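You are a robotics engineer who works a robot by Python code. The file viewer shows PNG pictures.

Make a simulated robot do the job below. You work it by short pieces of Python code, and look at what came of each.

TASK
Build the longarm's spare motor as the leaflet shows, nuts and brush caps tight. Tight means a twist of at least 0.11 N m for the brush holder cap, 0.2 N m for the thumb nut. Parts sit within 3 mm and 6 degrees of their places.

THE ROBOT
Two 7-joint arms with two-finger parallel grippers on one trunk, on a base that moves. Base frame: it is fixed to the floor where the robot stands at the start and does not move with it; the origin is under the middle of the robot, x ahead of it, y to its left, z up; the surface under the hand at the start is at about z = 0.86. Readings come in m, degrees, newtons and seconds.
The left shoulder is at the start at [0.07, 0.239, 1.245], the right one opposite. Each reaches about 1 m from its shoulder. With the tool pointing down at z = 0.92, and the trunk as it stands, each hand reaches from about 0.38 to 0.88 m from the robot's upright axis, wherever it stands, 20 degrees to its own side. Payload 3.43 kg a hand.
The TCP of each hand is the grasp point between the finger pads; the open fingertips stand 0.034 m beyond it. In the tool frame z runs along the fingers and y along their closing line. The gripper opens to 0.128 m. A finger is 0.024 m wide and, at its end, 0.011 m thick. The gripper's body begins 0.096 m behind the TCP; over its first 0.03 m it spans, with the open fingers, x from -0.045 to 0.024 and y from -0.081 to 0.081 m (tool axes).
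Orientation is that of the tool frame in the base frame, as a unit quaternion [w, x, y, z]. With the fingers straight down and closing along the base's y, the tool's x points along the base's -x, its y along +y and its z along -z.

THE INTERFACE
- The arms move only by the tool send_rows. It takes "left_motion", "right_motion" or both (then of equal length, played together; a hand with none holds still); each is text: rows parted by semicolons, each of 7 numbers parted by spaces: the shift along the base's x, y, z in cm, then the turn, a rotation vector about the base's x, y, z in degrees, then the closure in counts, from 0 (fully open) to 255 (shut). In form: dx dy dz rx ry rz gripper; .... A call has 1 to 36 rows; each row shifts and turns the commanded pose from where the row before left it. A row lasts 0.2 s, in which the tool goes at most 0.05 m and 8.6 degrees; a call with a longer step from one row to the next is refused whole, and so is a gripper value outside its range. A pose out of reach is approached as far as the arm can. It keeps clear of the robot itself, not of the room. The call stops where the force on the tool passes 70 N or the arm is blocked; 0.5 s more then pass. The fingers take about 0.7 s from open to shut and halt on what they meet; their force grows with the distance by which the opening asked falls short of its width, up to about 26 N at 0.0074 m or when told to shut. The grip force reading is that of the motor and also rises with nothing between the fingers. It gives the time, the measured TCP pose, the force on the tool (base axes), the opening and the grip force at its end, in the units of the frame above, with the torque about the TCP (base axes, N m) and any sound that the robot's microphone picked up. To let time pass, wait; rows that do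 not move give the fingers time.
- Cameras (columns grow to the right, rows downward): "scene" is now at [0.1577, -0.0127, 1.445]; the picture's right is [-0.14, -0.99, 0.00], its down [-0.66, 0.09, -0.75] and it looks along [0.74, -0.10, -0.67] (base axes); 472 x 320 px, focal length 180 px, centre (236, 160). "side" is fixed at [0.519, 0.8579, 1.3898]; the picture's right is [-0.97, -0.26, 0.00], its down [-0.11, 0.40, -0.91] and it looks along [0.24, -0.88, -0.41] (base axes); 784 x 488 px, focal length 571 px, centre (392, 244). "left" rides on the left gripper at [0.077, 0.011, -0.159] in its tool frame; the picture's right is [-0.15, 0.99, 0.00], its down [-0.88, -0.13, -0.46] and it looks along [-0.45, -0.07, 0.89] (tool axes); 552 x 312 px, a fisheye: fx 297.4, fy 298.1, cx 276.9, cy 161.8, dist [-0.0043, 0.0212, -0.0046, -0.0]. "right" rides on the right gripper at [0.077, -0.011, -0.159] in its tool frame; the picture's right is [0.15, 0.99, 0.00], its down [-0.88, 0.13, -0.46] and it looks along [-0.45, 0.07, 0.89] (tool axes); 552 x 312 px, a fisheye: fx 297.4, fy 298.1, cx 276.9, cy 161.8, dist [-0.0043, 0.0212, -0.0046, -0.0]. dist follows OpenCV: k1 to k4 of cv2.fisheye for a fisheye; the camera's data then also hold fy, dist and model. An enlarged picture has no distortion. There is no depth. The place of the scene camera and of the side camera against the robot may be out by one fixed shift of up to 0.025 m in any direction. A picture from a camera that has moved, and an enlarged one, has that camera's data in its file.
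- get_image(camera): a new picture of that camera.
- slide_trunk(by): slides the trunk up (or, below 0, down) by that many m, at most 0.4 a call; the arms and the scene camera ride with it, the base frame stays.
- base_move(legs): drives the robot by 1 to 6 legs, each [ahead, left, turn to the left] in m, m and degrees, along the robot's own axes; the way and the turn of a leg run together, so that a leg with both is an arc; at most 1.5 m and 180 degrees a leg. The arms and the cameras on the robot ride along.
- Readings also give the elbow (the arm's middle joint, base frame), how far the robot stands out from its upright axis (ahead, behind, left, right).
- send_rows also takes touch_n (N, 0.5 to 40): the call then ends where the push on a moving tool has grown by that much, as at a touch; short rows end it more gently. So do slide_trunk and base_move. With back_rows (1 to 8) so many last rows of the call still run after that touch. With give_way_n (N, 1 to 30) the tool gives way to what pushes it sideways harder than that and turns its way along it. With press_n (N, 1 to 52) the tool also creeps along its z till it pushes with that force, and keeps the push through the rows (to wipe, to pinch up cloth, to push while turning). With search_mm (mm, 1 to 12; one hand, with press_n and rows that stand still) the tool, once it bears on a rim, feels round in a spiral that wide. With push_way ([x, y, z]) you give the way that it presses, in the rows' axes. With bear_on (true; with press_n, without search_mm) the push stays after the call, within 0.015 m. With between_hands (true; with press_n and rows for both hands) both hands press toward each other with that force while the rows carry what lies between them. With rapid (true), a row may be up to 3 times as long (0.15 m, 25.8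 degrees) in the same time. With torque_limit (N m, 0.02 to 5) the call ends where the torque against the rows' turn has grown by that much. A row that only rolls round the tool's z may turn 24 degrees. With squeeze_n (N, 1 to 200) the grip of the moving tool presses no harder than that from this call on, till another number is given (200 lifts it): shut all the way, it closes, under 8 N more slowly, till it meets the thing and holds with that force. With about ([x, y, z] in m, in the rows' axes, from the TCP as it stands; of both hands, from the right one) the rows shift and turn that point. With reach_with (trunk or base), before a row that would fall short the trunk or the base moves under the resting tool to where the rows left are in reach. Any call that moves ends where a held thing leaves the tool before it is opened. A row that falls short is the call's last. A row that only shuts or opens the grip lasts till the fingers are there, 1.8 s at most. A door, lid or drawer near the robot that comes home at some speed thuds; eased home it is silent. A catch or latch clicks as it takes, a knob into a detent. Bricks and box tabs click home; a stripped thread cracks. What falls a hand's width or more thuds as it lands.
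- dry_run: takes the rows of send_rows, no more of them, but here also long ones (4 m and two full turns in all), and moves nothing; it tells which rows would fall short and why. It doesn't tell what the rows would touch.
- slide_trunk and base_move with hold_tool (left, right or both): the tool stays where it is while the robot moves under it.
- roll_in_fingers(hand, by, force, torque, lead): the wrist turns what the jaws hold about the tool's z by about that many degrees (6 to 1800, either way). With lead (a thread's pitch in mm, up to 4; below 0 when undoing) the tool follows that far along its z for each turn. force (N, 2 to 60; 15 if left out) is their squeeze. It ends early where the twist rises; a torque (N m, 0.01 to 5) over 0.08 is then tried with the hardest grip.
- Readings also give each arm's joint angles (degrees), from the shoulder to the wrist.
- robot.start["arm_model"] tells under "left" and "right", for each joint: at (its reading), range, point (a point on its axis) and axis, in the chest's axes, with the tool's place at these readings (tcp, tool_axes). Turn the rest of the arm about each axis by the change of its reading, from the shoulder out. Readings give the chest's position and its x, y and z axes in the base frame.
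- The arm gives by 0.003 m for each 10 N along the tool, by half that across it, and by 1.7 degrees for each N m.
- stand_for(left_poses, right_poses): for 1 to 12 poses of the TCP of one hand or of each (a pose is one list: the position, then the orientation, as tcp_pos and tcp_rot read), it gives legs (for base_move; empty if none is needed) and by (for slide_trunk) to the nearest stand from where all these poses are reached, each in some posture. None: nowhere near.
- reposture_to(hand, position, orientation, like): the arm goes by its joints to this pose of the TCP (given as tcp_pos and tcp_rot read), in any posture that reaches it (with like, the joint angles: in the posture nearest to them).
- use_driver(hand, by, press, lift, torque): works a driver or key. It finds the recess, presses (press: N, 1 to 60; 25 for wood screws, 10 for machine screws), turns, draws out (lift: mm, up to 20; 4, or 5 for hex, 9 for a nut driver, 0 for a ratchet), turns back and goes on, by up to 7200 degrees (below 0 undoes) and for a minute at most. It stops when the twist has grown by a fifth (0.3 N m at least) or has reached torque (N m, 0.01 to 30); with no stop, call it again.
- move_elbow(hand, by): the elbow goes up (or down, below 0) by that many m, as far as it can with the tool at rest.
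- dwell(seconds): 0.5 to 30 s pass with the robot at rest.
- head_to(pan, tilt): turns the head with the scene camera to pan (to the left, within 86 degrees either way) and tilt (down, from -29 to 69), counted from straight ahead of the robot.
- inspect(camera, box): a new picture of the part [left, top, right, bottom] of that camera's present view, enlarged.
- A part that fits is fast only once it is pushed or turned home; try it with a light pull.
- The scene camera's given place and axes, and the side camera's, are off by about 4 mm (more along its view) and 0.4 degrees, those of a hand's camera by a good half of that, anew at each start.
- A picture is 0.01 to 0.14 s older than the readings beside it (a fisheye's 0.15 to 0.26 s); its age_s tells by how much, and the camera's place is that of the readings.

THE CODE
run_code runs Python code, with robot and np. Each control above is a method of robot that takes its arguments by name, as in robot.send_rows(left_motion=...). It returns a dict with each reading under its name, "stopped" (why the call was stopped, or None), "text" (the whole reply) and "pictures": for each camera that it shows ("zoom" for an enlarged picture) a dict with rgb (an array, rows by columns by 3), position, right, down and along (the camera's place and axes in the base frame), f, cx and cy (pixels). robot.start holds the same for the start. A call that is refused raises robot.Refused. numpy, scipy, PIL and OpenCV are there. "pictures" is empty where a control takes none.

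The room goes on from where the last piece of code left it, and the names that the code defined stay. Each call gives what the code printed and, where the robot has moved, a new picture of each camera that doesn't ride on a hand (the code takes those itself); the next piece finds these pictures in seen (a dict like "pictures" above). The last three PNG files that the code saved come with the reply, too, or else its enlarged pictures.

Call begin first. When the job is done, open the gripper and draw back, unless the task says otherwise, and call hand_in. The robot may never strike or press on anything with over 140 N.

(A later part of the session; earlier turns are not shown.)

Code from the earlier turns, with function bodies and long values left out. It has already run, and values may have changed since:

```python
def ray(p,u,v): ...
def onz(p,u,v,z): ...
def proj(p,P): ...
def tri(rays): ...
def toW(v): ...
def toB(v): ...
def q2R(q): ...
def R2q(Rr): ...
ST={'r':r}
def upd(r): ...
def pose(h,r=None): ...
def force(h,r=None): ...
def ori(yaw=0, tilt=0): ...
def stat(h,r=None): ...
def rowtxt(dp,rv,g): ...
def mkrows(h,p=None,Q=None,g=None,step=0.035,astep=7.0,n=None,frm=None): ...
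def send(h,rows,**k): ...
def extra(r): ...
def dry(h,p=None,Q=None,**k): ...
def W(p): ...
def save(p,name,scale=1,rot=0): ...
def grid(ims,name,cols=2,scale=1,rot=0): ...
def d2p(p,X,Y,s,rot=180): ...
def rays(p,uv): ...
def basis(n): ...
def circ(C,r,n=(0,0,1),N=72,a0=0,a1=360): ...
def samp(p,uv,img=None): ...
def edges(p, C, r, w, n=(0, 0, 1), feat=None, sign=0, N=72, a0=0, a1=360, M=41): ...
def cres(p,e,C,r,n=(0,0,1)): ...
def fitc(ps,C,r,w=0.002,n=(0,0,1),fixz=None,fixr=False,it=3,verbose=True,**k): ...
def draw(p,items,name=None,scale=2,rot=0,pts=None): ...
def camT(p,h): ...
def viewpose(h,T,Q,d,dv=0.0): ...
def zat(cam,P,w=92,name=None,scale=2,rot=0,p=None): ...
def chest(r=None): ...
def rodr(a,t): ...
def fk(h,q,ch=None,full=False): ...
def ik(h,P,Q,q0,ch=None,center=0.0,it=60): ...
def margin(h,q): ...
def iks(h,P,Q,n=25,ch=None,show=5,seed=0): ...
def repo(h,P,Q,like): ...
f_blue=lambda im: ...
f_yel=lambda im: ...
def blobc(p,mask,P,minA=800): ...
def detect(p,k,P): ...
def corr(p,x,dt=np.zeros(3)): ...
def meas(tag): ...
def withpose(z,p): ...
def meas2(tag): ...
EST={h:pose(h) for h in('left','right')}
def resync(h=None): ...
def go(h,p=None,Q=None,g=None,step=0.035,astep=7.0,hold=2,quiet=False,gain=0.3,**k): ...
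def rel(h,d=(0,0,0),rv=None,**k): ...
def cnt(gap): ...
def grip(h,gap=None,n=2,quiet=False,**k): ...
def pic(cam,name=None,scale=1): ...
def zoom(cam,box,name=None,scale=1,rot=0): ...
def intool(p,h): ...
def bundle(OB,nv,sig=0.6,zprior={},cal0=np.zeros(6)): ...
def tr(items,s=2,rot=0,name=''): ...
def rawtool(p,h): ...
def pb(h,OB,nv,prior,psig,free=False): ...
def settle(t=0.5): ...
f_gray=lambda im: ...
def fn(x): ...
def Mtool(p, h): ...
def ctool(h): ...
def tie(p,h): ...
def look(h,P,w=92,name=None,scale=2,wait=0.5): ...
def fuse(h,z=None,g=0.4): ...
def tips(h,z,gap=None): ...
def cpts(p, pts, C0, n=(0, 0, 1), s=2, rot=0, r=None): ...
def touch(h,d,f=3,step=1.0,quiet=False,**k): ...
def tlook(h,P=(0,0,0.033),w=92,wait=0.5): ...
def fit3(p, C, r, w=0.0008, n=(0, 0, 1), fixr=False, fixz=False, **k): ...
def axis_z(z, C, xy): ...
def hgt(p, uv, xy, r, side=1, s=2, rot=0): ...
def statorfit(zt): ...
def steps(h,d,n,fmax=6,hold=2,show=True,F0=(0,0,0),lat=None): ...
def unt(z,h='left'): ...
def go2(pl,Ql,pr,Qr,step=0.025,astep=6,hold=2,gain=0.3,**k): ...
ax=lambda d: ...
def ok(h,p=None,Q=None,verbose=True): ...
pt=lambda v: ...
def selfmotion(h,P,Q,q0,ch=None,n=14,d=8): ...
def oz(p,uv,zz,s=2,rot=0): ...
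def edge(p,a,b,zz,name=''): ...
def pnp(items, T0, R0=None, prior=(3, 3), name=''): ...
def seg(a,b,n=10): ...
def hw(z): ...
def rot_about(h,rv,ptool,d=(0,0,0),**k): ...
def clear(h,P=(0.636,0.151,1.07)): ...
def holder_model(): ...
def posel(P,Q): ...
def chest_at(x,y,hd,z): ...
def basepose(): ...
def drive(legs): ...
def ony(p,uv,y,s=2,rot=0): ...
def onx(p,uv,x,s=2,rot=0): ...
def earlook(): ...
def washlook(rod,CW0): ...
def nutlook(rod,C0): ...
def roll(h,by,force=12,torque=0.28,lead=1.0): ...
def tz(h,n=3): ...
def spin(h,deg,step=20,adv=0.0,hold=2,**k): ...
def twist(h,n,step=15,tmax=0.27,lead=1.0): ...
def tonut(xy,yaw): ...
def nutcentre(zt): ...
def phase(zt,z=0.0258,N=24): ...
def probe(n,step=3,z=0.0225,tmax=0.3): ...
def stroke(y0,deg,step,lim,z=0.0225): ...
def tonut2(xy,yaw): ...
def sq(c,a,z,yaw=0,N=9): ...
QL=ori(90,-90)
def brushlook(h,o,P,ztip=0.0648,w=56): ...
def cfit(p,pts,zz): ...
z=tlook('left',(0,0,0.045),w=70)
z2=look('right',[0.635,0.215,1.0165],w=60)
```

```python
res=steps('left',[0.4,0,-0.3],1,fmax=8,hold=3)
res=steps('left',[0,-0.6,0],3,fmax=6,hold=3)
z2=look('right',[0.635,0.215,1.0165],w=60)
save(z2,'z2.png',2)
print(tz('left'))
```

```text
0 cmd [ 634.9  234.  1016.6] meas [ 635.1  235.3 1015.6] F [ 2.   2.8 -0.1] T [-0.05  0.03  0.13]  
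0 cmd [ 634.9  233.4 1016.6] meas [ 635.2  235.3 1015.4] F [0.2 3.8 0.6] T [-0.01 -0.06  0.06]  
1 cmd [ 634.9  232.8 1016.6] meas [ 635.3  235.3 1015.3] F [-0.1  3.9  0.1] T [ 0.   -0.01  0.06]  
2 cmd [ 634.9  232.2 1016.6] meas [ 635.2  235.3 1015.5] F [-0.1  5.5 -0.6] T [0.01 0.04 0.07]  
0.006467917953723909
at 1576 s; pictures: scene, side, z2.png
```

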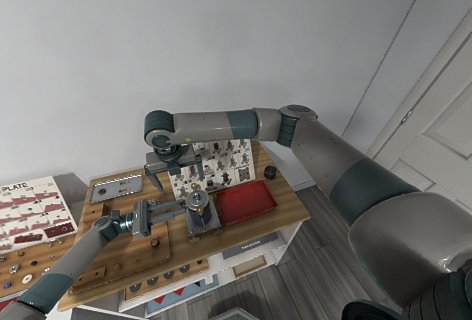

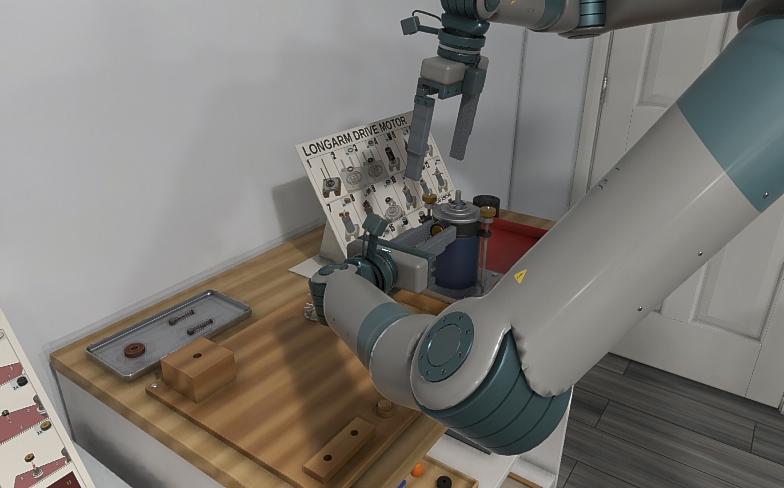

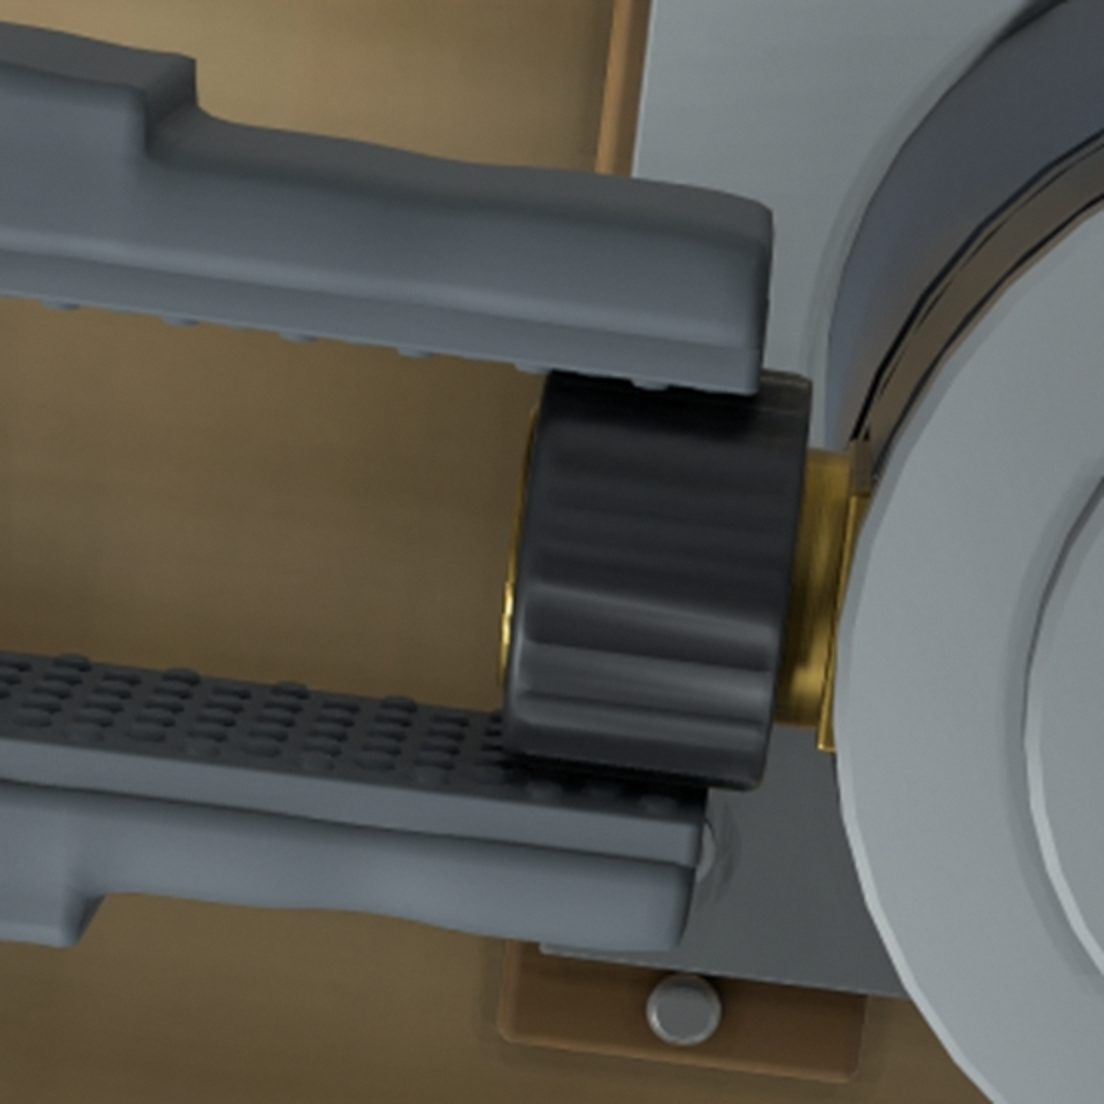

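```python
res=steps('left',[0,0.6,0],1,fmax=8,hold=2)
twist('left',6,step=20,tmax=0.12,lead=1.5)
z2=look('right',[0.635,0.215,1.0165],w=60)
save(z2,'z2.png',2)
```

```text
0 cmd [ 634.9  232.8 1016.6] meas [ 635.2  235.3 1015.5] F [ 0.2  5.4 -0.9] T [-0.   -0.02  0.05]  
20 twist 0.005 F [ 0.2  5.7 -1.1] gap 0.0305 j7 58.5  
40 twist 0.008 F [ 0.7  5.2 -1.4] gap 0.0305 j7 40.3  
60 twist 0.019 F [-0.5  5.8 -0.2] gap 0.0305 j7 22.1  
80 twist 0.012 F [ 0.   3.8 -1.4] gap 0.0305 j7 3.3  
100 twist 0.024 F [ 2.4  5.2 -0.1] gap 0.0305 j7 -15.1  
120 twist 0.023 F [0.4 6.2 0.1] gap 0.0305 j7 -33.7
at 1587 s; pictures: scene, side, z2.png
```

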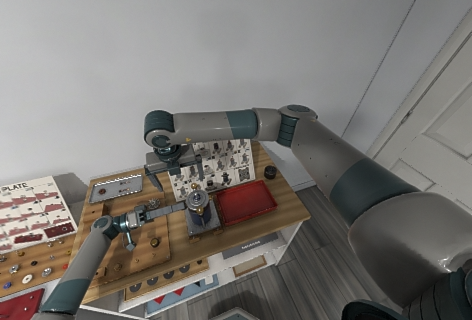

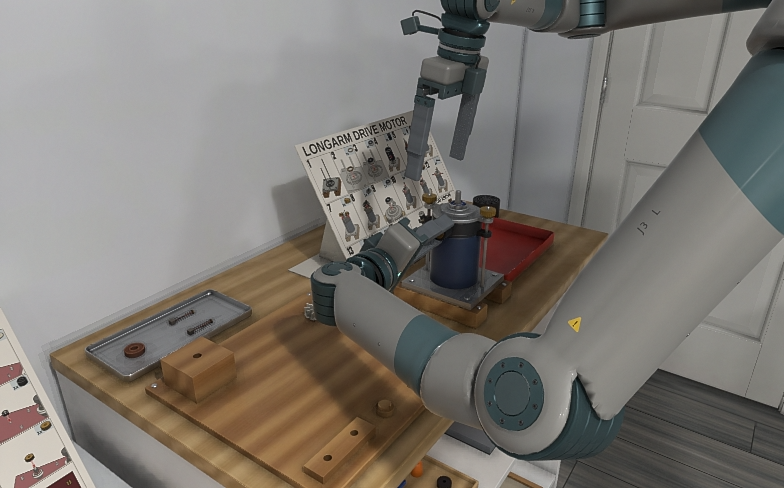

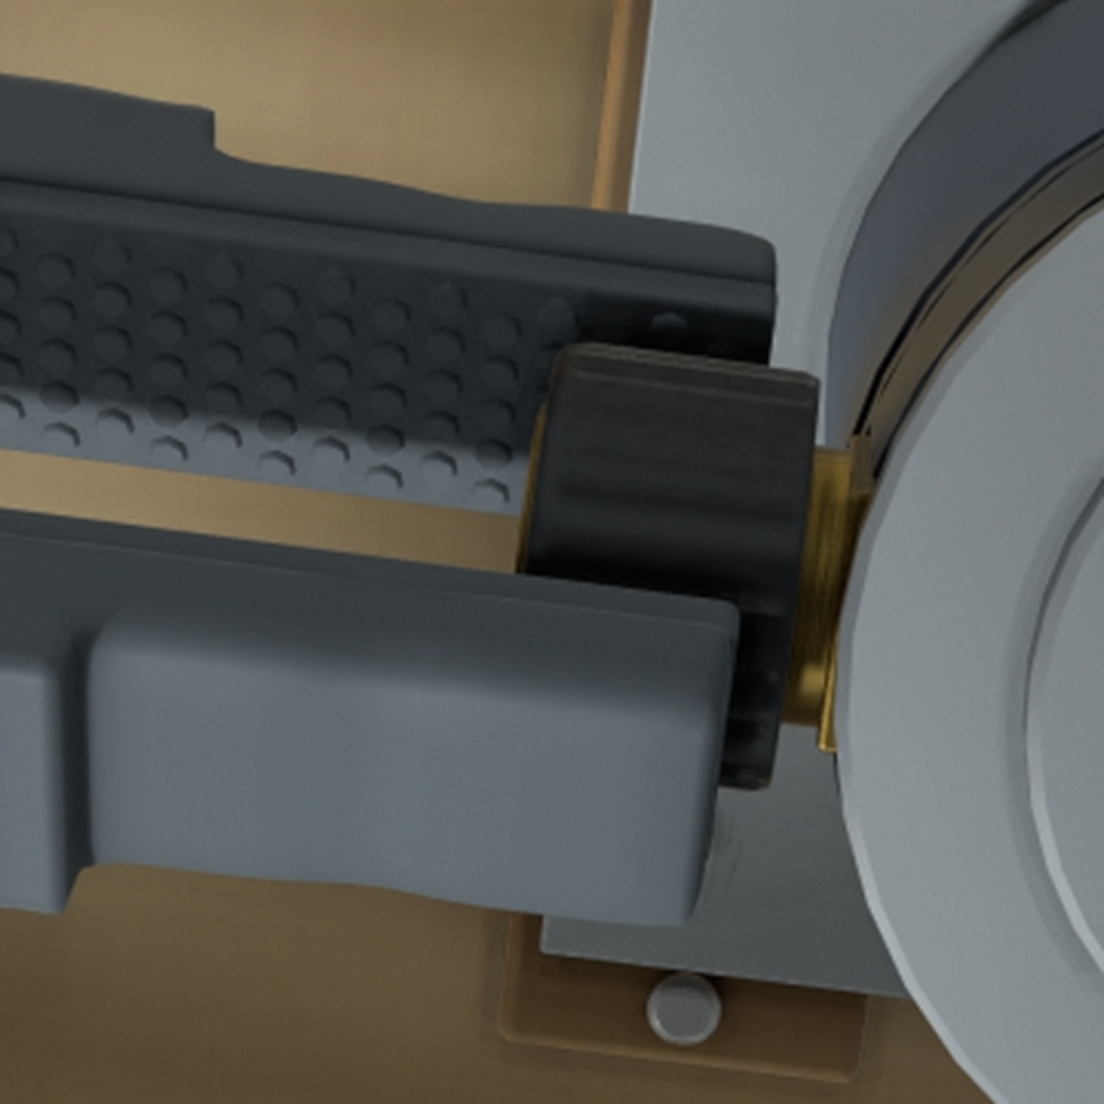

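```python
twist('left',3,step=20,tmax=0.12,lead=1.5)
za=look('right',[0.635,0.215,1.0165],w=60)
res=steps('left',[0,1,0],5,fmax=7,hold=2,lat=None)
zb=look('right',[0.635,0.215,1.0165],w=60)
grid([za,zb],'z2.png')
print(ST['r']['left_elbow'],EST['left'][0])
```

```text
20 twist 0.026 F [-0.4  5.7  0.4] gap 0.0305 j7 -53.3  
40 twist 0.014 F [-0.   5.4  0.7] gap 0.0305 j7 -72.3  
60 twist 0.016 F [-0.4  4.7 -0. ] gap 0.0305 j7 -91.2  
0 cmd [ 634.9  233.1 1016.6] meas [ 635.7  234.1 1016.2] F [-0.8  3.8 -0.3] T [ 0.    0.02 -0.03]  
1 cmd [ 634.9  234.1 1016.6] meas [ 635.6  234.1 1016.3] F [-0.3  2.7 -0.4] T [0.06 0.04 0.06]  
2 cmd [ 634.9  235.1 1016.6] meas [ 635.5  234.2 1016.1] F [ 0.7  0.7 -0.1] T [-0.1  -0.02  0.03]  
3 cmd [ 634.9  236.1 1016.6] meas [ 634.9  234.9 1015.3] F [ 0.9 -1.2  2.6] T [-0.12  0.06  0.06]  
4 cmd [ 634.9  237.1 1016.6] meas [ 634.9  235.2 1015.4] F [ 1.5 -2.8  1.5] T [-0.02  0.02  0.1 ]  
[0.4708, 0.4102, 1.0552] [0.6349 0.2371 1.0166]
at 1597 s; pictures: scene, side, z2.png
```

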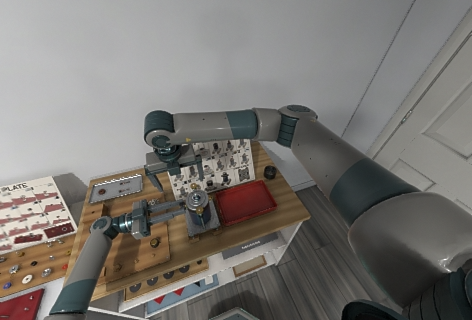

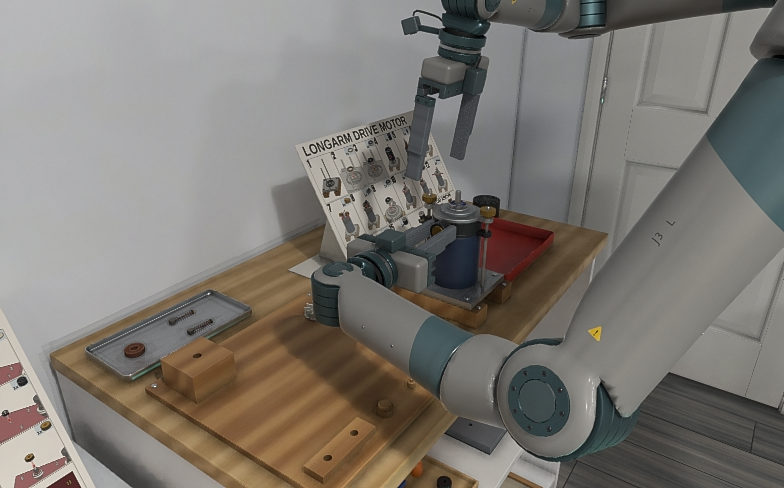

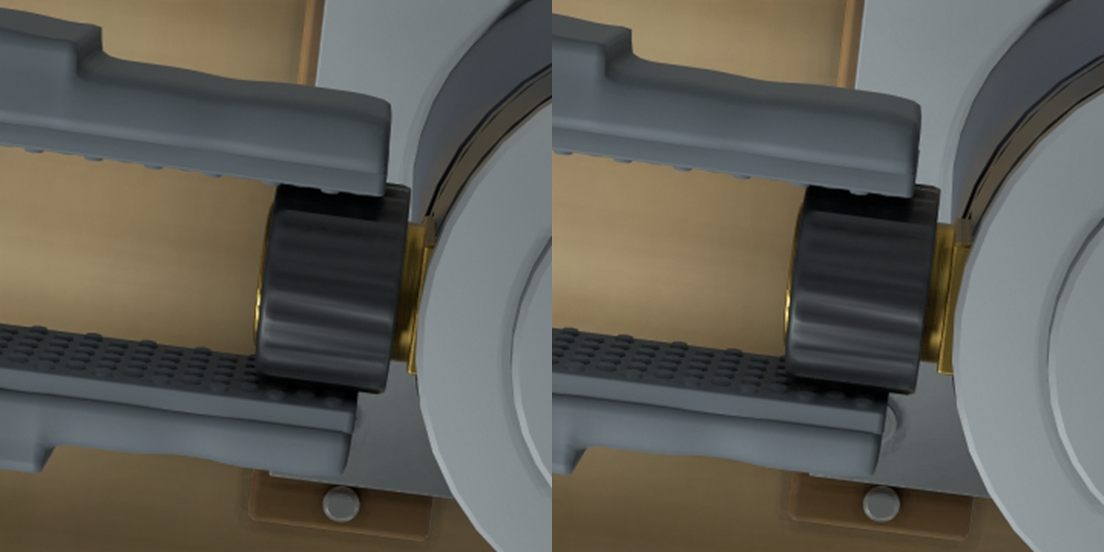

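```python
from PIL import Image
def crop(p,box,s): 
    im=Image.fromarray(p['rgb']).crop(box); return np.array(im.resize((im.width*s,im.height*s),Image.LANCZOS))
a=crop(za,(320,160,500,540),3); b=crop(zb,(320,160,500,540),3)
Image.fromarray(np.hstack([a,b])).save('z2.png')
```

```text
at 1597 s; pictures: z2.png
```

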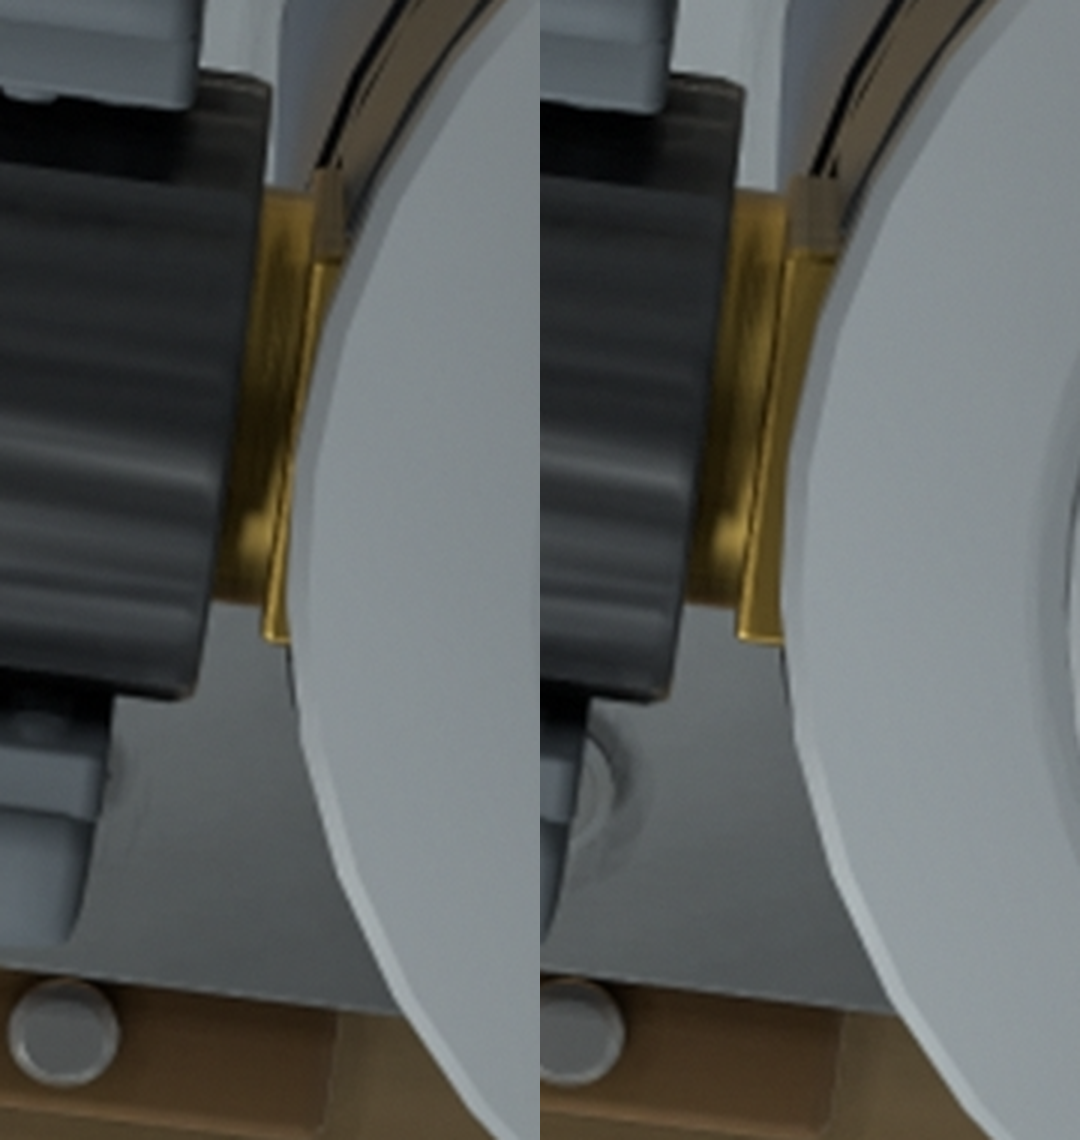

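```python
res=steps('left',[0,-1,0],5,fmax=4.5,hold=2)
def regrip(h,back,gap=0.042,sq=15):
    grip(h,gap,n=4,quiet=True)
    spin(h,-back,step=20,adv=0,hold=2)
    grip(h,None,n=5,squeeze_n=sq)
za=look('right',[0.635,0.215,1.0165],w=60)
rel('left',[0,1.6,0],gain=0,quiet=True)
regrip('left',180)
print(EST['left'][0])
res=steps('left',[0,-0.8,0],3,fmax=3.0,hold=2)
twist('left',9,step=20,tmax=0.10,lead=2.0)
zb=look('right',[0.635,0.215,1.0165],w=60)
a=crop(za,(320,160,500,440),3); b=crop(zb,(320,160,500,440),3)
Image.fromarray(np.hstack([a,b])).save('z2.png')
```

```text
0 cmd [ 634.9  236.1 1016.6] meas [ 634.9  235.2 1015.4] F [ 1.1 -1.7  0.9] T [-0.05  0.    0.05]  
1 cmd [ 634.9  235.1 1016.6] meas [ 635.2  235.1 1015.3] F [-0.9  0.7  3. ] T [-0.12  0.05 -0.01]  
2 cmd [ 634.9  234.1 1016.6] meas [ 635.9  234.7 1015.1] F [-1.1  1.4  3.1] T [-0.1   0.01  0.  ]  
3 cmd [ 634.9  233.1 1016.6] meas [ 635.8  234.7 1015.1] F [0.2 1.8 2.8] T [-0.13  0.04  0.03]  
4 cmd [ 634.9  232.1 1016.6] meas [ 635.8  234.6 1015.2] F [-0.7  4.6  2. ] T [-0.02 -0.04 -0.01]  
  >> left joints allow a turn about the tool's z of: [260.0, -110.0]
left p=[0.6352 0.2341 1.0183] z=[ 0.001 -1.    -0.001] y=[-1.    -0.001  0.006] F=[0. 0. 0.] T=[-0.02 -0.03 -0.01] gap=0.0305 gf=15.4 stop=None
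[0.6349 0.2337 1.0166]
0 cmd [ 634.9  232.9 1016.6] meas [ 635.2  233.3 1015.7] F [0.5 0.8 0. ] T [ 0.   -0.04  0.02]  
1 cmd [ 634.9  232.1 1016.6] meas [ 635.2  233.3 1015.7] F [-0.   2.9  1.1] T [ 0.   -0.01  0.05]  
2 cmd [ 634.9  231.3 1016.6] meas [ 635.2  233.3 1015.7] F [-0.2  3.8  1.3] T [ 0.    0.   -0.05]  
20 twist 0.044 F [-0.4  3.7  1. ] gap 0.0305 j7 58.5  
40 twist 0.002 F [-0.2  5.5  0.8] gap 0.0305 j7 40.7  
60 twist 0.026 F [-1.6  4.5  0.8] gap 0.0305 j7 22.0  
80 twist 0.007 F [-0.3  5.8  0.7] gap 0.0305 j7 3.7  
100 twist -0.005 F [ 0.   5.8 -0.1] gap 0.0305 j7 -15.0  
120 twist 0.033 F [-0.6  5.5  0.4] gap 0.0305 j7 -33.6  
140 twist 0.001 F [0.5 3.7 0.4] gap 0.0305 j7 -52.6  
160 twist 0.009 F [0.  5.6 0.6] gap 0.0305 j7 -72.3  
180 twist 0.011 F [ 0.4  5.9 -0. ] gap 0.0305 j7 -91.3
at 1625 s; pictures: scene, side, z2.png
```

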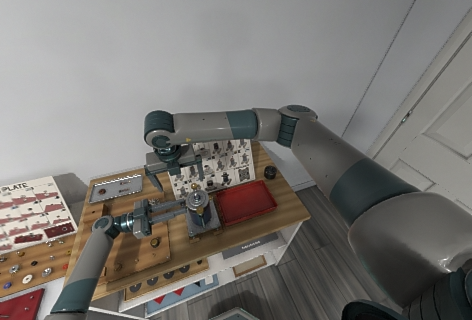

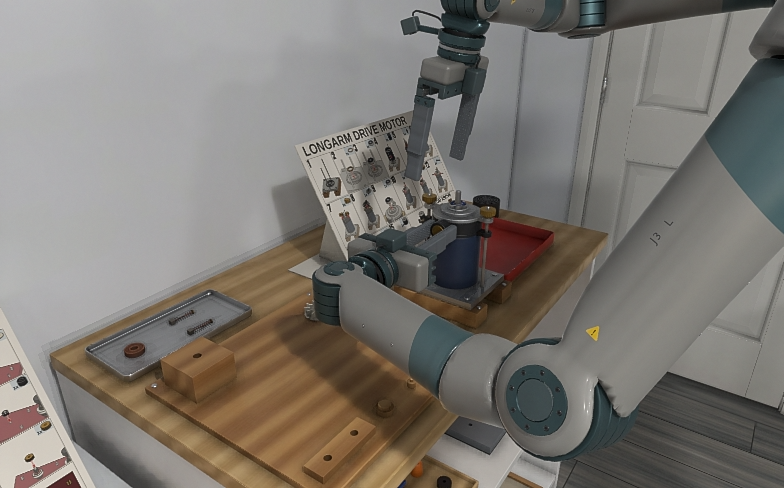

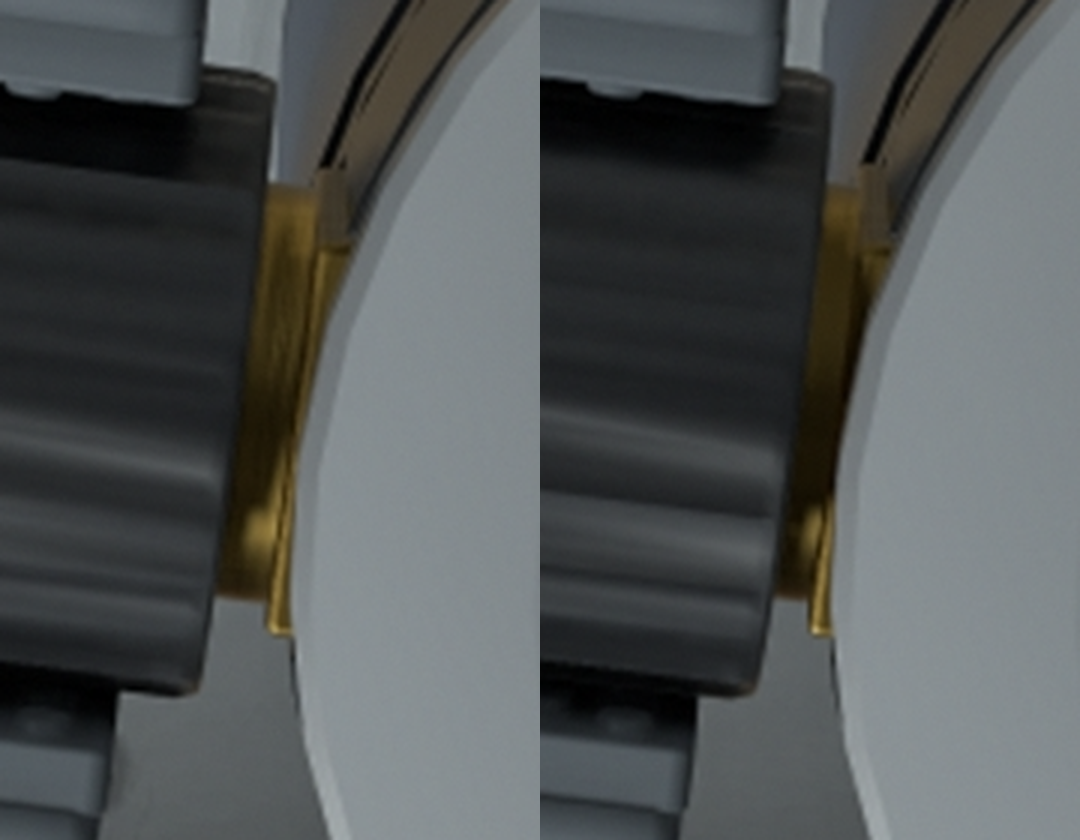

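```python
rel('left',[0,2.0,0],gain=0,quiet=True)
grip('left',0.042,n=4,quiet=True)
rel('left',[0,1.5,0],gain=0,quiet=True)
spin('left',-180,step=20,adv=0,hold=2)
grip('left',None,n=5,squeeze_n=15)
print(EST['left'][0])
res=steps('left',[0,-0.8,0],2,fmax=2.0,hold=2)
twist('left',9,step=20,tmax=0.10,lead=2.0)
zb=look('right',[0.635,0.215,1.0165],w=60)
b=crop(zb,(260,120,500,460),3)
Image.fromarray(b).save('z2.png')
```

```text
>> left joints allow a turn about the tool's z of: [260.0, -110.0]
left p=[0.6363 0.2352 1.0169] z=[ 0.001 -1.     0.001] y=[-1.    -0.001  0.004] F=[-0.  -0.3  0.1] T=[ 0.01 -0.01 -0.02] gap=0.0303 gf=15.5 stop=None
[0.6349 0.2338 1.0166]
0 cmd [ 634.9  233.  1016.6] meas [ 636.2  235.2 1017. ] F [0.5 1.3 0. ] T [ 0.01 -0.01  0.02]  
1 cmd [ 634.9  232.2 1016.6] meas [ 636.3  235.1 1016.9] F [-0.5  3.1  0.4] T [-0.01 -0.04  0.02]  
20 twist 0.021 F [0.7 3.2 1. ] gap 0.0303 j7 59.0  
40 twist 0.024 F [-1.1  4.   1. ] gap 0.0303 j7 40.3  
60 twist 0.018 F [-0.8  3.6 -0. ] gap 0.0303 j7 22.4  
80 twist 0.013 F [-0.8  3.9  0.5] gap 0.0303 j7 3.3  
100 twist 0.003 F [-0.6  4.2 -0.1] gap 0.0303 j7 -15.1  
120 twist 0.011 F [-0.6  4.4 -0.4] gap 0.0303 j7 -33.9  
140 twist 0.041 F [-0.6  3.6 -0. ] gap 0.0303 j7 -53.1  
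160 twist 0.039 F [-0.2  4.   0.4] gap 0.0303 j7 -72.2  
180 twist 0.007 F [-0.8  2.8 -0.1] gap 0.0303 j7 -91.5
at 1649 s; pictures: scene, side, z2.png
```

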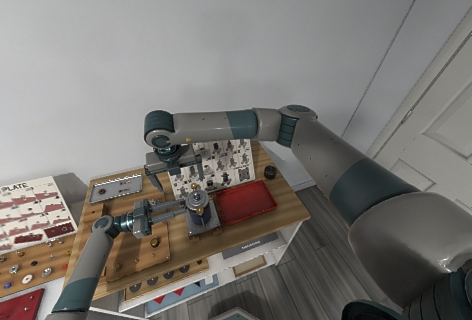

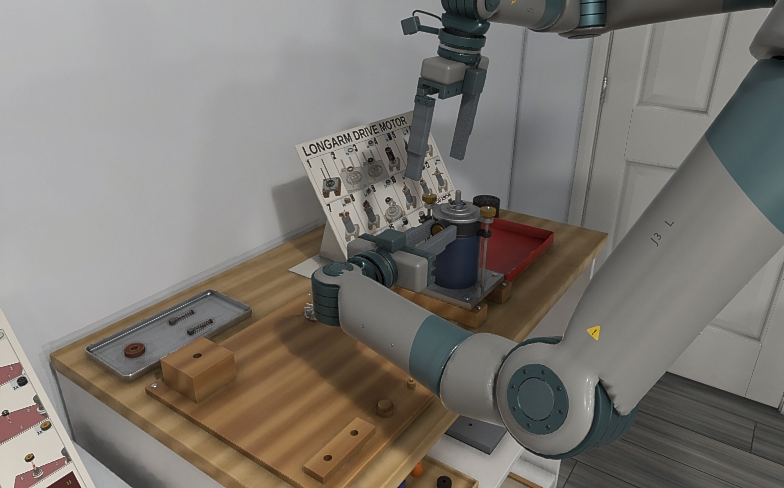

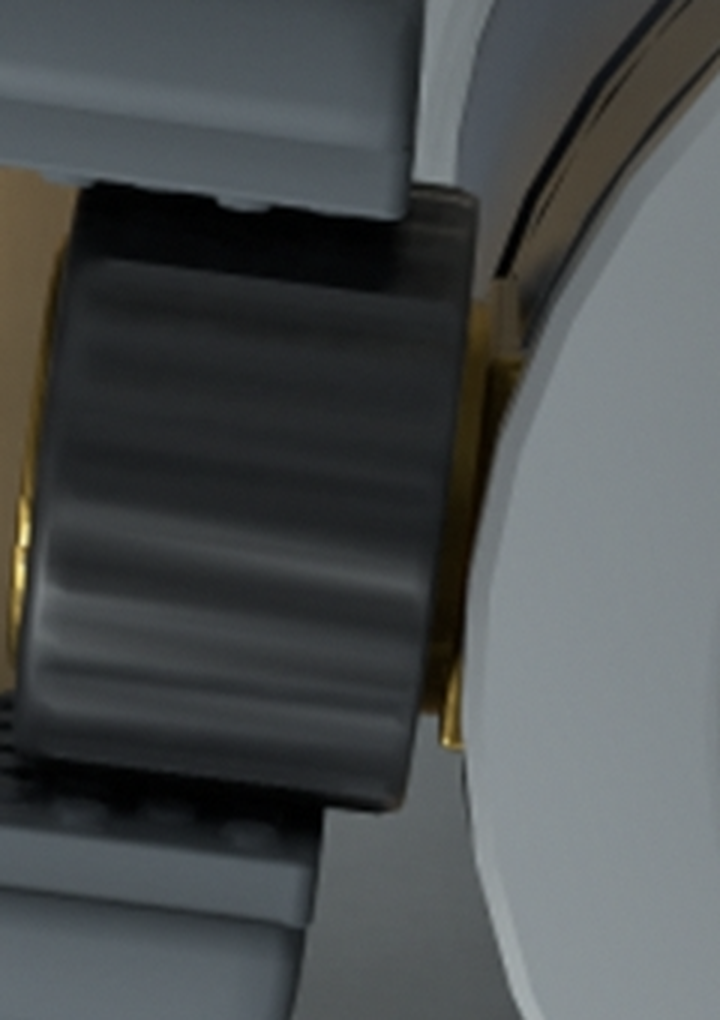

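```python
rel('left',[0,1.6,0],gain=0,quiet=True)
grip('left',0.042,n=4,quiet=True)
rel('left',[0,0.7,0],gain=0,quiet=True)
spin('left',-180,step=20,adv=0,hold=2)
grip('left',None,n=5,squeeze_n=15)
print(EST['left'][0])
res=steps('left',[0,-0.8,0],2,fmax=2.0,hold=2)
twist('left',12,step=15,tmax=0.09,lead=1.5)
zb=look('right',[0.635,0.215,1.0165],w=60)
b=crop(zb,(260,120,500,460),3)
Image.fromarray(b).save('z2.png')
```

```text
left p=[0.6366 0.2337 1.0143] z=[-0.004 -1.     0.001] y=[ 1.    -0.004  0.001] F=[-1.7  1.4  0.1] T=[ 0.08 -0.   -0.09] gap=0.0303 gf=14.7 stop=None
     err [ 1.7  1.  -2.3] [-0.11  0.01 -0.22]
  >> left joints allow a turn about the tool's z of: [260.0, -110.0]
left p=[0.6353 0.2342 1.016 ] z=[ 0.    -1.    -0.001] y=[-1.    -0.     0.001] F=[ 0.2 -0.   0. ] T=[-0.03 -0.01  0.  ] gap=0.0304 gf=15.5 stop=None
[0.6349 0.2335 1.0166]
0 cmd [ 634.9  232.7 1016.6] meas [ 635.6  234.1 1015.9] F [-1.   1.3  0.1] T [-0.    0.04 -0.08]  
1 cmd [ 634.9  231.9 1016.6] meas [ 635.6  234.  1015.9] F [-0.8  3.2 -0.1] T [-0.02  0.02 -0.09]  
15 twist 0.010 F [-1.2  4.   0. ] gap 0.0304 j7 63.6  
30 twist 0.034 F [-1.4  4.2  0.2] gap 0.0304 j7 49.6  
45 twist 0.012 F [-0.5  2.4  0.4] gap 0.0304 j7 36.4  
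60 twist 0.014 F [-1.4  2.4 -0.1] gap 0.0304 j7 22.6  
75 twist 0.030 F [-1.4  3.1  0.5] gap 0.0304 j7 8.2  
90 twist 0.002 F [-2.   2.8  0.6] gap 0.0304 j7 -5.6  
105 twist 0.023 F [-1.1  3.7 -0.2] gap 0.0304 j7 -19.3  
120 twist 0.019 F [-1.   3.2 -0.3] gap 0.0304 j7 -33.3  
135 twist 0.010 F [-2.   3.9  0.2] gap 0.0304 j7 -48.2  
150 twist 0.047 F [-1.4  4.5  0.4] gap 0.0304 j7 -62.4  
165 twist 0.102 F [-1.8  3.7 -0.3] gap 0.0304 j7 -76.3
at 1677 s; pictures: scene, side, z2.png
```

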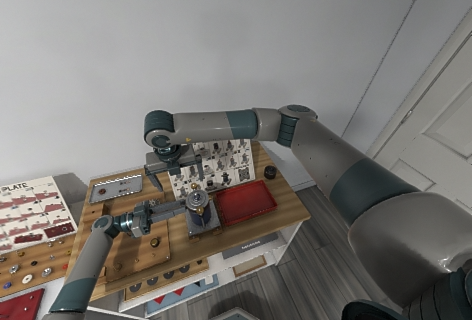

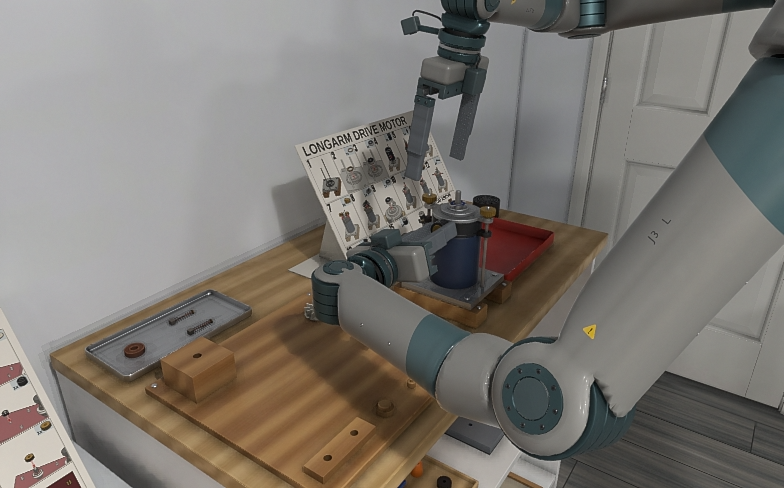

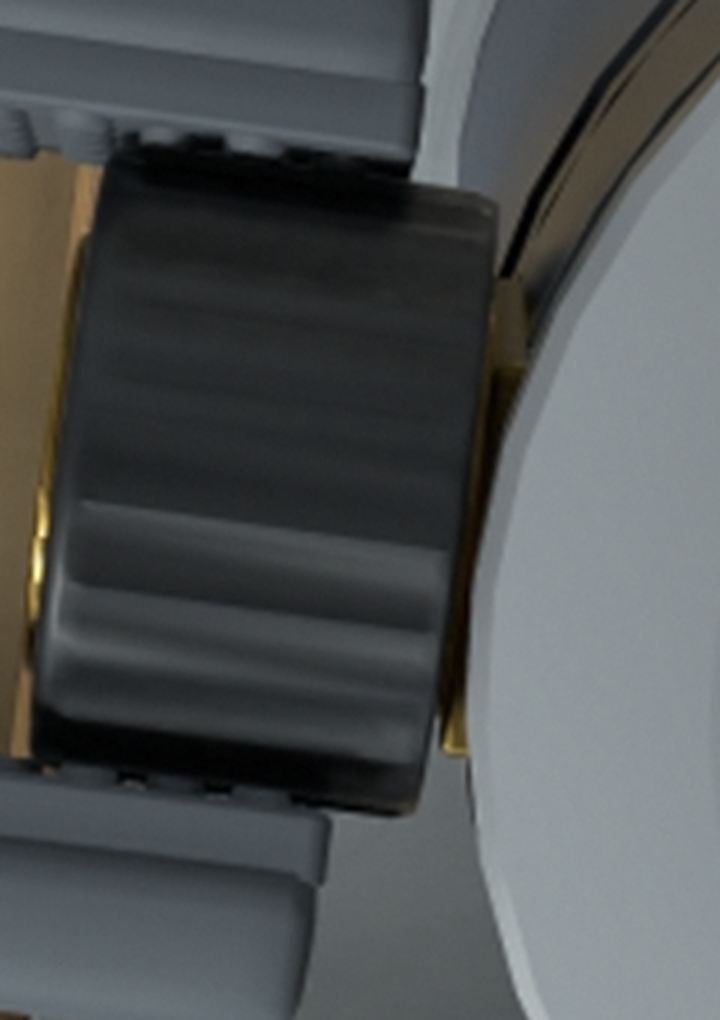

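```python
grip('left',None,n=3,squeeze_n=24)
print(-tz('left'))
twist('left',10,step=4,tmax=0.165,lead=0)
for i in range(4):
    r=robot.dwell(seconds=0.5); ST['r']=r; print(round(-tz('left'),3),end=' ')
zb=look('right',[0.635,0.215,1.0165],w=60)
b=crop(zb,(260,120,500,460),3)
Image.fromarray(b).save('z2.png')
```

```text
>> left joints allow a turn about the tool's z of: [90.0, -270.0]
left p=[0.6359 0.2329 1.0159] z=[-0.005 -1.     0.001] y=[ 0.966 -0.005 -0.257] F=[-1.6  3.6 -0.1] T=[0.05 0.08 0.  ] gap=0.03 gf=25.7 stop=None
0.12216412268278337
4 twist 0.124 F [-1.3  4.1 -0.3] gap 0.03 j7 -80.3  
8 twist 0.155 F [-1.6  4.5  0.3] gap 0.03 j7 -84.0  
12 twist 0.182 F [-2.   3.8  0.5] gap 0.03 j7 -87.8  
0.173 0.166 0.197 0.182
at 1690 s; pictures: scene, side, z2.png
```

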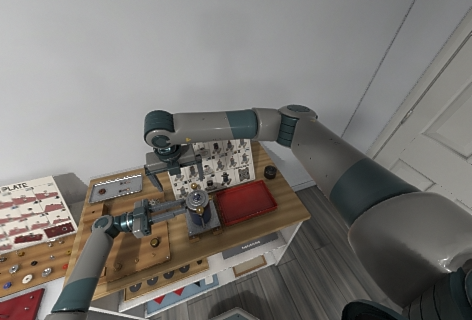

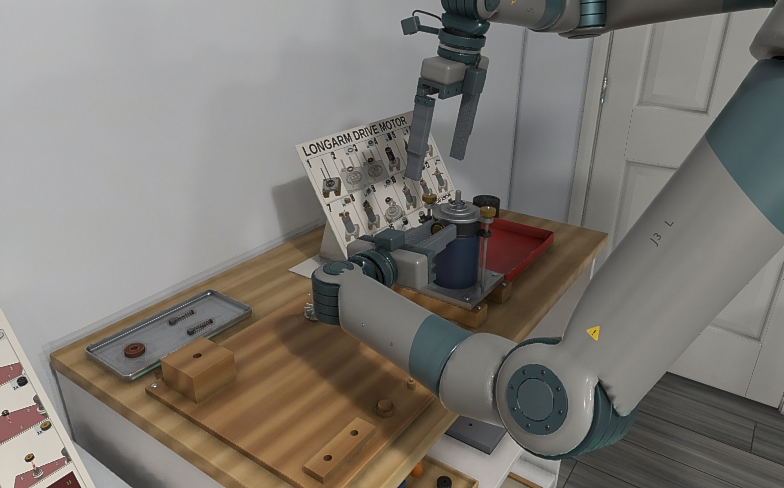

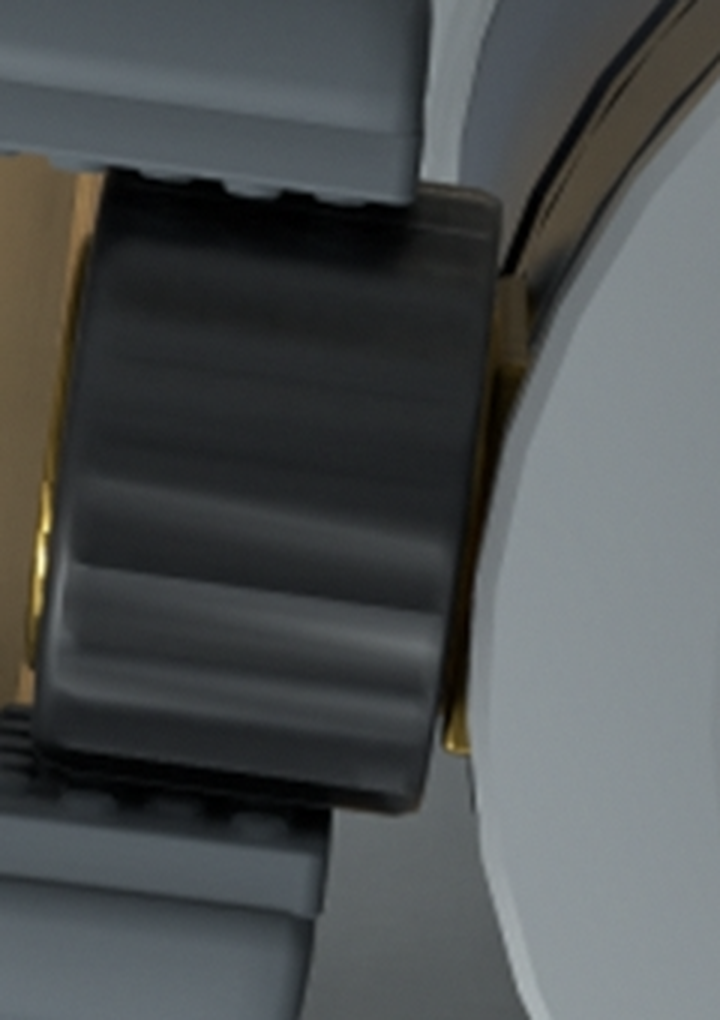

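```python
grip('left',0.046,n=5)
rel('left',[0,45,0],step=0.01,gain=0)
spin('left',-177,step=20,adv=0,hold=2)
z=tlook('left',(0,0,0.07),w=92)
z2=look('right',[0.635,0.19,1.0165],w=110)
grid([z,z2],'z.png')
stat('left')
```

```text
>> left joints allow a turn about the tool's z of: [80.0, -280.0]
left p=[0.6354 0.2338 1.0159] z=[-0.003 -1.    -0.001] y=[ 0.998 -0.003 -0.063] F=[-0.1  0.2 -0.1] T=[ 0.03  0.01 -0.01] gap=0.0461 gf=0.0 stop=None
  >> left joints allow a turn about the tool's z of: [80.0, -280.0]
left p=[0.6359 0.2767 1.0166] z=[-0.001 -1.     0.002] y=[ 0.998 -0.001 -0.057] F=[0.2 0.1 0. ] T=[-0.01 -0.01  0.  ] gap=0.0461 gf=0.0 stop=None
     err [1.  0.5 0. ] [-0.17  0.32 -0.06]
left p=[0.6367 0.2772 1.0164] z=[-0.007 -1.    -0.   ] y=[-1.     0.007 -0.002] F=[-0.  -0.1  0. ] T=[-0.02 -0.01  0.  ] gap=0.0461 gf=0.0 stop=None
at 1697 s; pictures: scene, side, z.png
```

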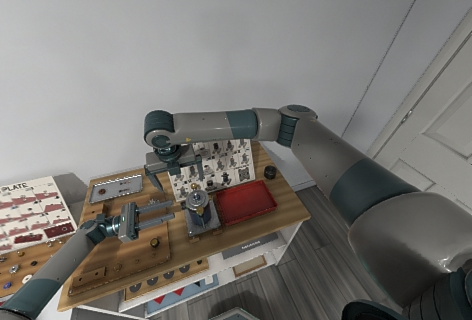

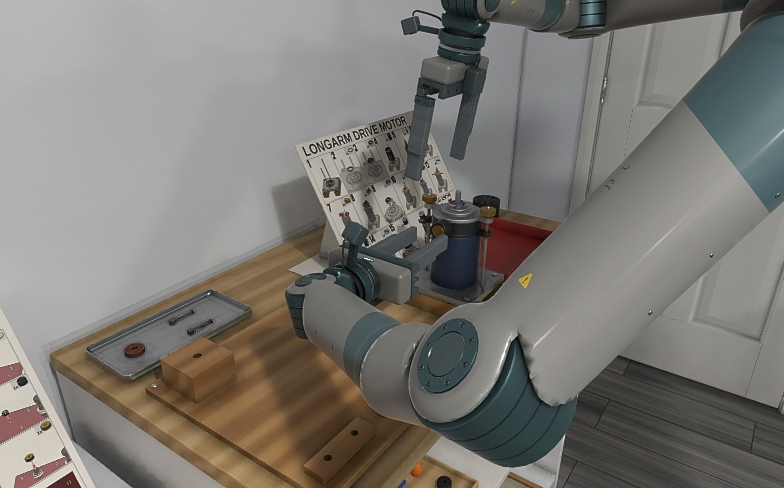

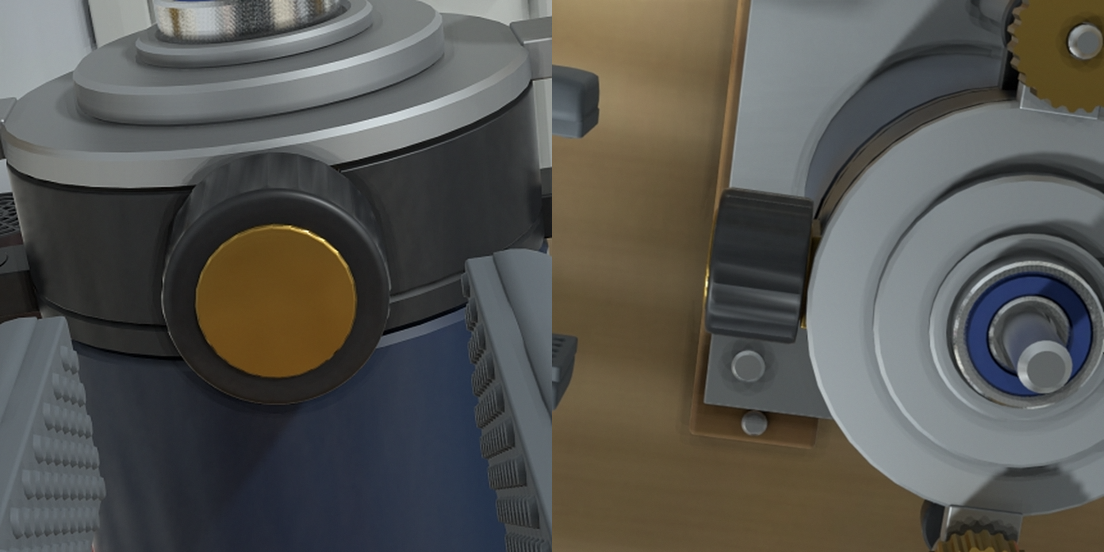

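```python
path=[([0.636,0.36,1.05],ori(90,-80)),([0.63,0.42,1.10],ori(80,-50)),([0.62,0.50,1.16],ori(45,-15)),([0.55,0.64,1.20],ori(0,0))]
for P,Q in path:
    if not ok('left',P,Q): print('not ok',P); break
    go('left',P,Q,quiet=True)
stat('left')
print(ok('right',[0.595,0.349,1.15],ori(180)),ok('right',[0.595,0.349,0.91],ori(180)),ok('right',[0.595,0.349,0.91],ori(210)))
```

```text
left p=[0.5502 0.6402 1.1996] z=[ 0.006  0.003 -1.   ] y=[-0.001  1.     0.003] F=[-0.3 -0.2 -0.6] T=[-0.01  0.01 -0.04] gap=0.0461 gf=0.3 stop=None
True True True
at 1704 s; pictures: scene, side
```

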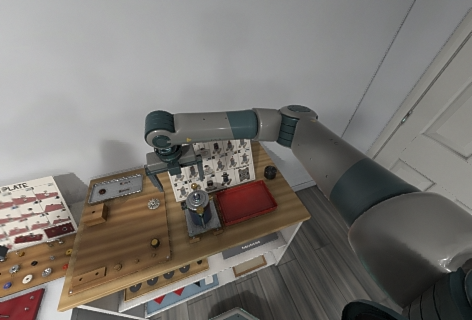

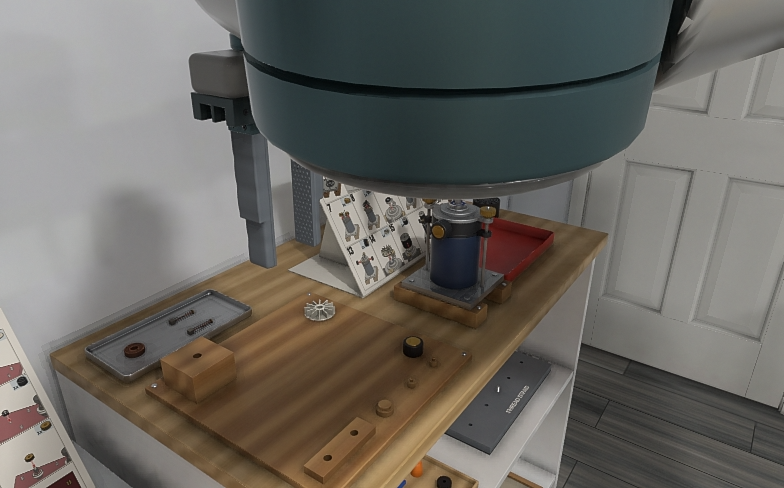

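```python
go('right',[0.61,0.30,1.17],ori(180,0),g=cnt(0.048))
go('right',[0.595,0.349,1.08],ori(180,0)); clear('right')
go('right',[0.595,0.349,0.97],ori(180,0)); clear('right')
z=look('right',[0.595,0.349,0.891],w=92)
C,r_,_=fitc([z],[0.595,0.349,0.891],0.011,w=0.005,fixz=0.891,feat=f_yel,sign=-1)
draw(z,[circ(C,r_),circ(C,0.0155)],'z.png')
```

```text
>> right joints allow a turn about the tool's z of: [90.0, -260.0]
right p=[0.6107 0.3022 1.1698] z=[-0.004 -0.001 -1.   ] y=[ 0.001 -1.     0.001] F=[ 0.  -0.1  0.1] T=[ 0.03 -0.02 -0.01] gap=0.0957 gf=0.4 stop=None
     err [ 0.7  2.2 -0.2] [-0.04  0.23  0.08]
  >> right joints allow a turn about the tool's z of: [100.0, -260.0]
right p=[0.5944 0.3482 1.0798] z=[-0.002  0.002 -1.   ] y=[ 0.001 -1.    -0.002] F=[ 0.2  0.5 -0.3] T=[-0.    0.04  0.02] gap=0.0601 gf=0.1 stop=None
     err [-0.6 -0.8 -0.2] [0.09 0.13 0.08]
right q [72.3, -3.7, -86.5, 85.5, -108.0, 92.9, 87.8] elbow [0.548 0.012 1.312] link distances [0.293 0.255]
  >> right joints allow a turn about the tool's z of: [110.0, -260.0]
right p=[0.5971 0.3474 0.9709] z=[ 0.002 -0.002 -1.   ] y=[ 0.001 -1.     0.002] F=[ 0.4  0.2 -0.3] T=[-0.04 -0.    0.  ] gap=0.0483 gf=0.1 stop=None
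     err [ 2.1 -1.6  0.9] [-0.09 -0.13  0.08]
right q [64.8, -4.7, -92.4, 77.2, -114.8, 84.4, 83.3] elbow [0.526 0.019 1.257] link distances [0.254 0.184]
circle [0.593  0.3524 0.891 ] dia 22.38 mad 0.024 n 76
at 1709 s; pictures: scene, side, z.png
```

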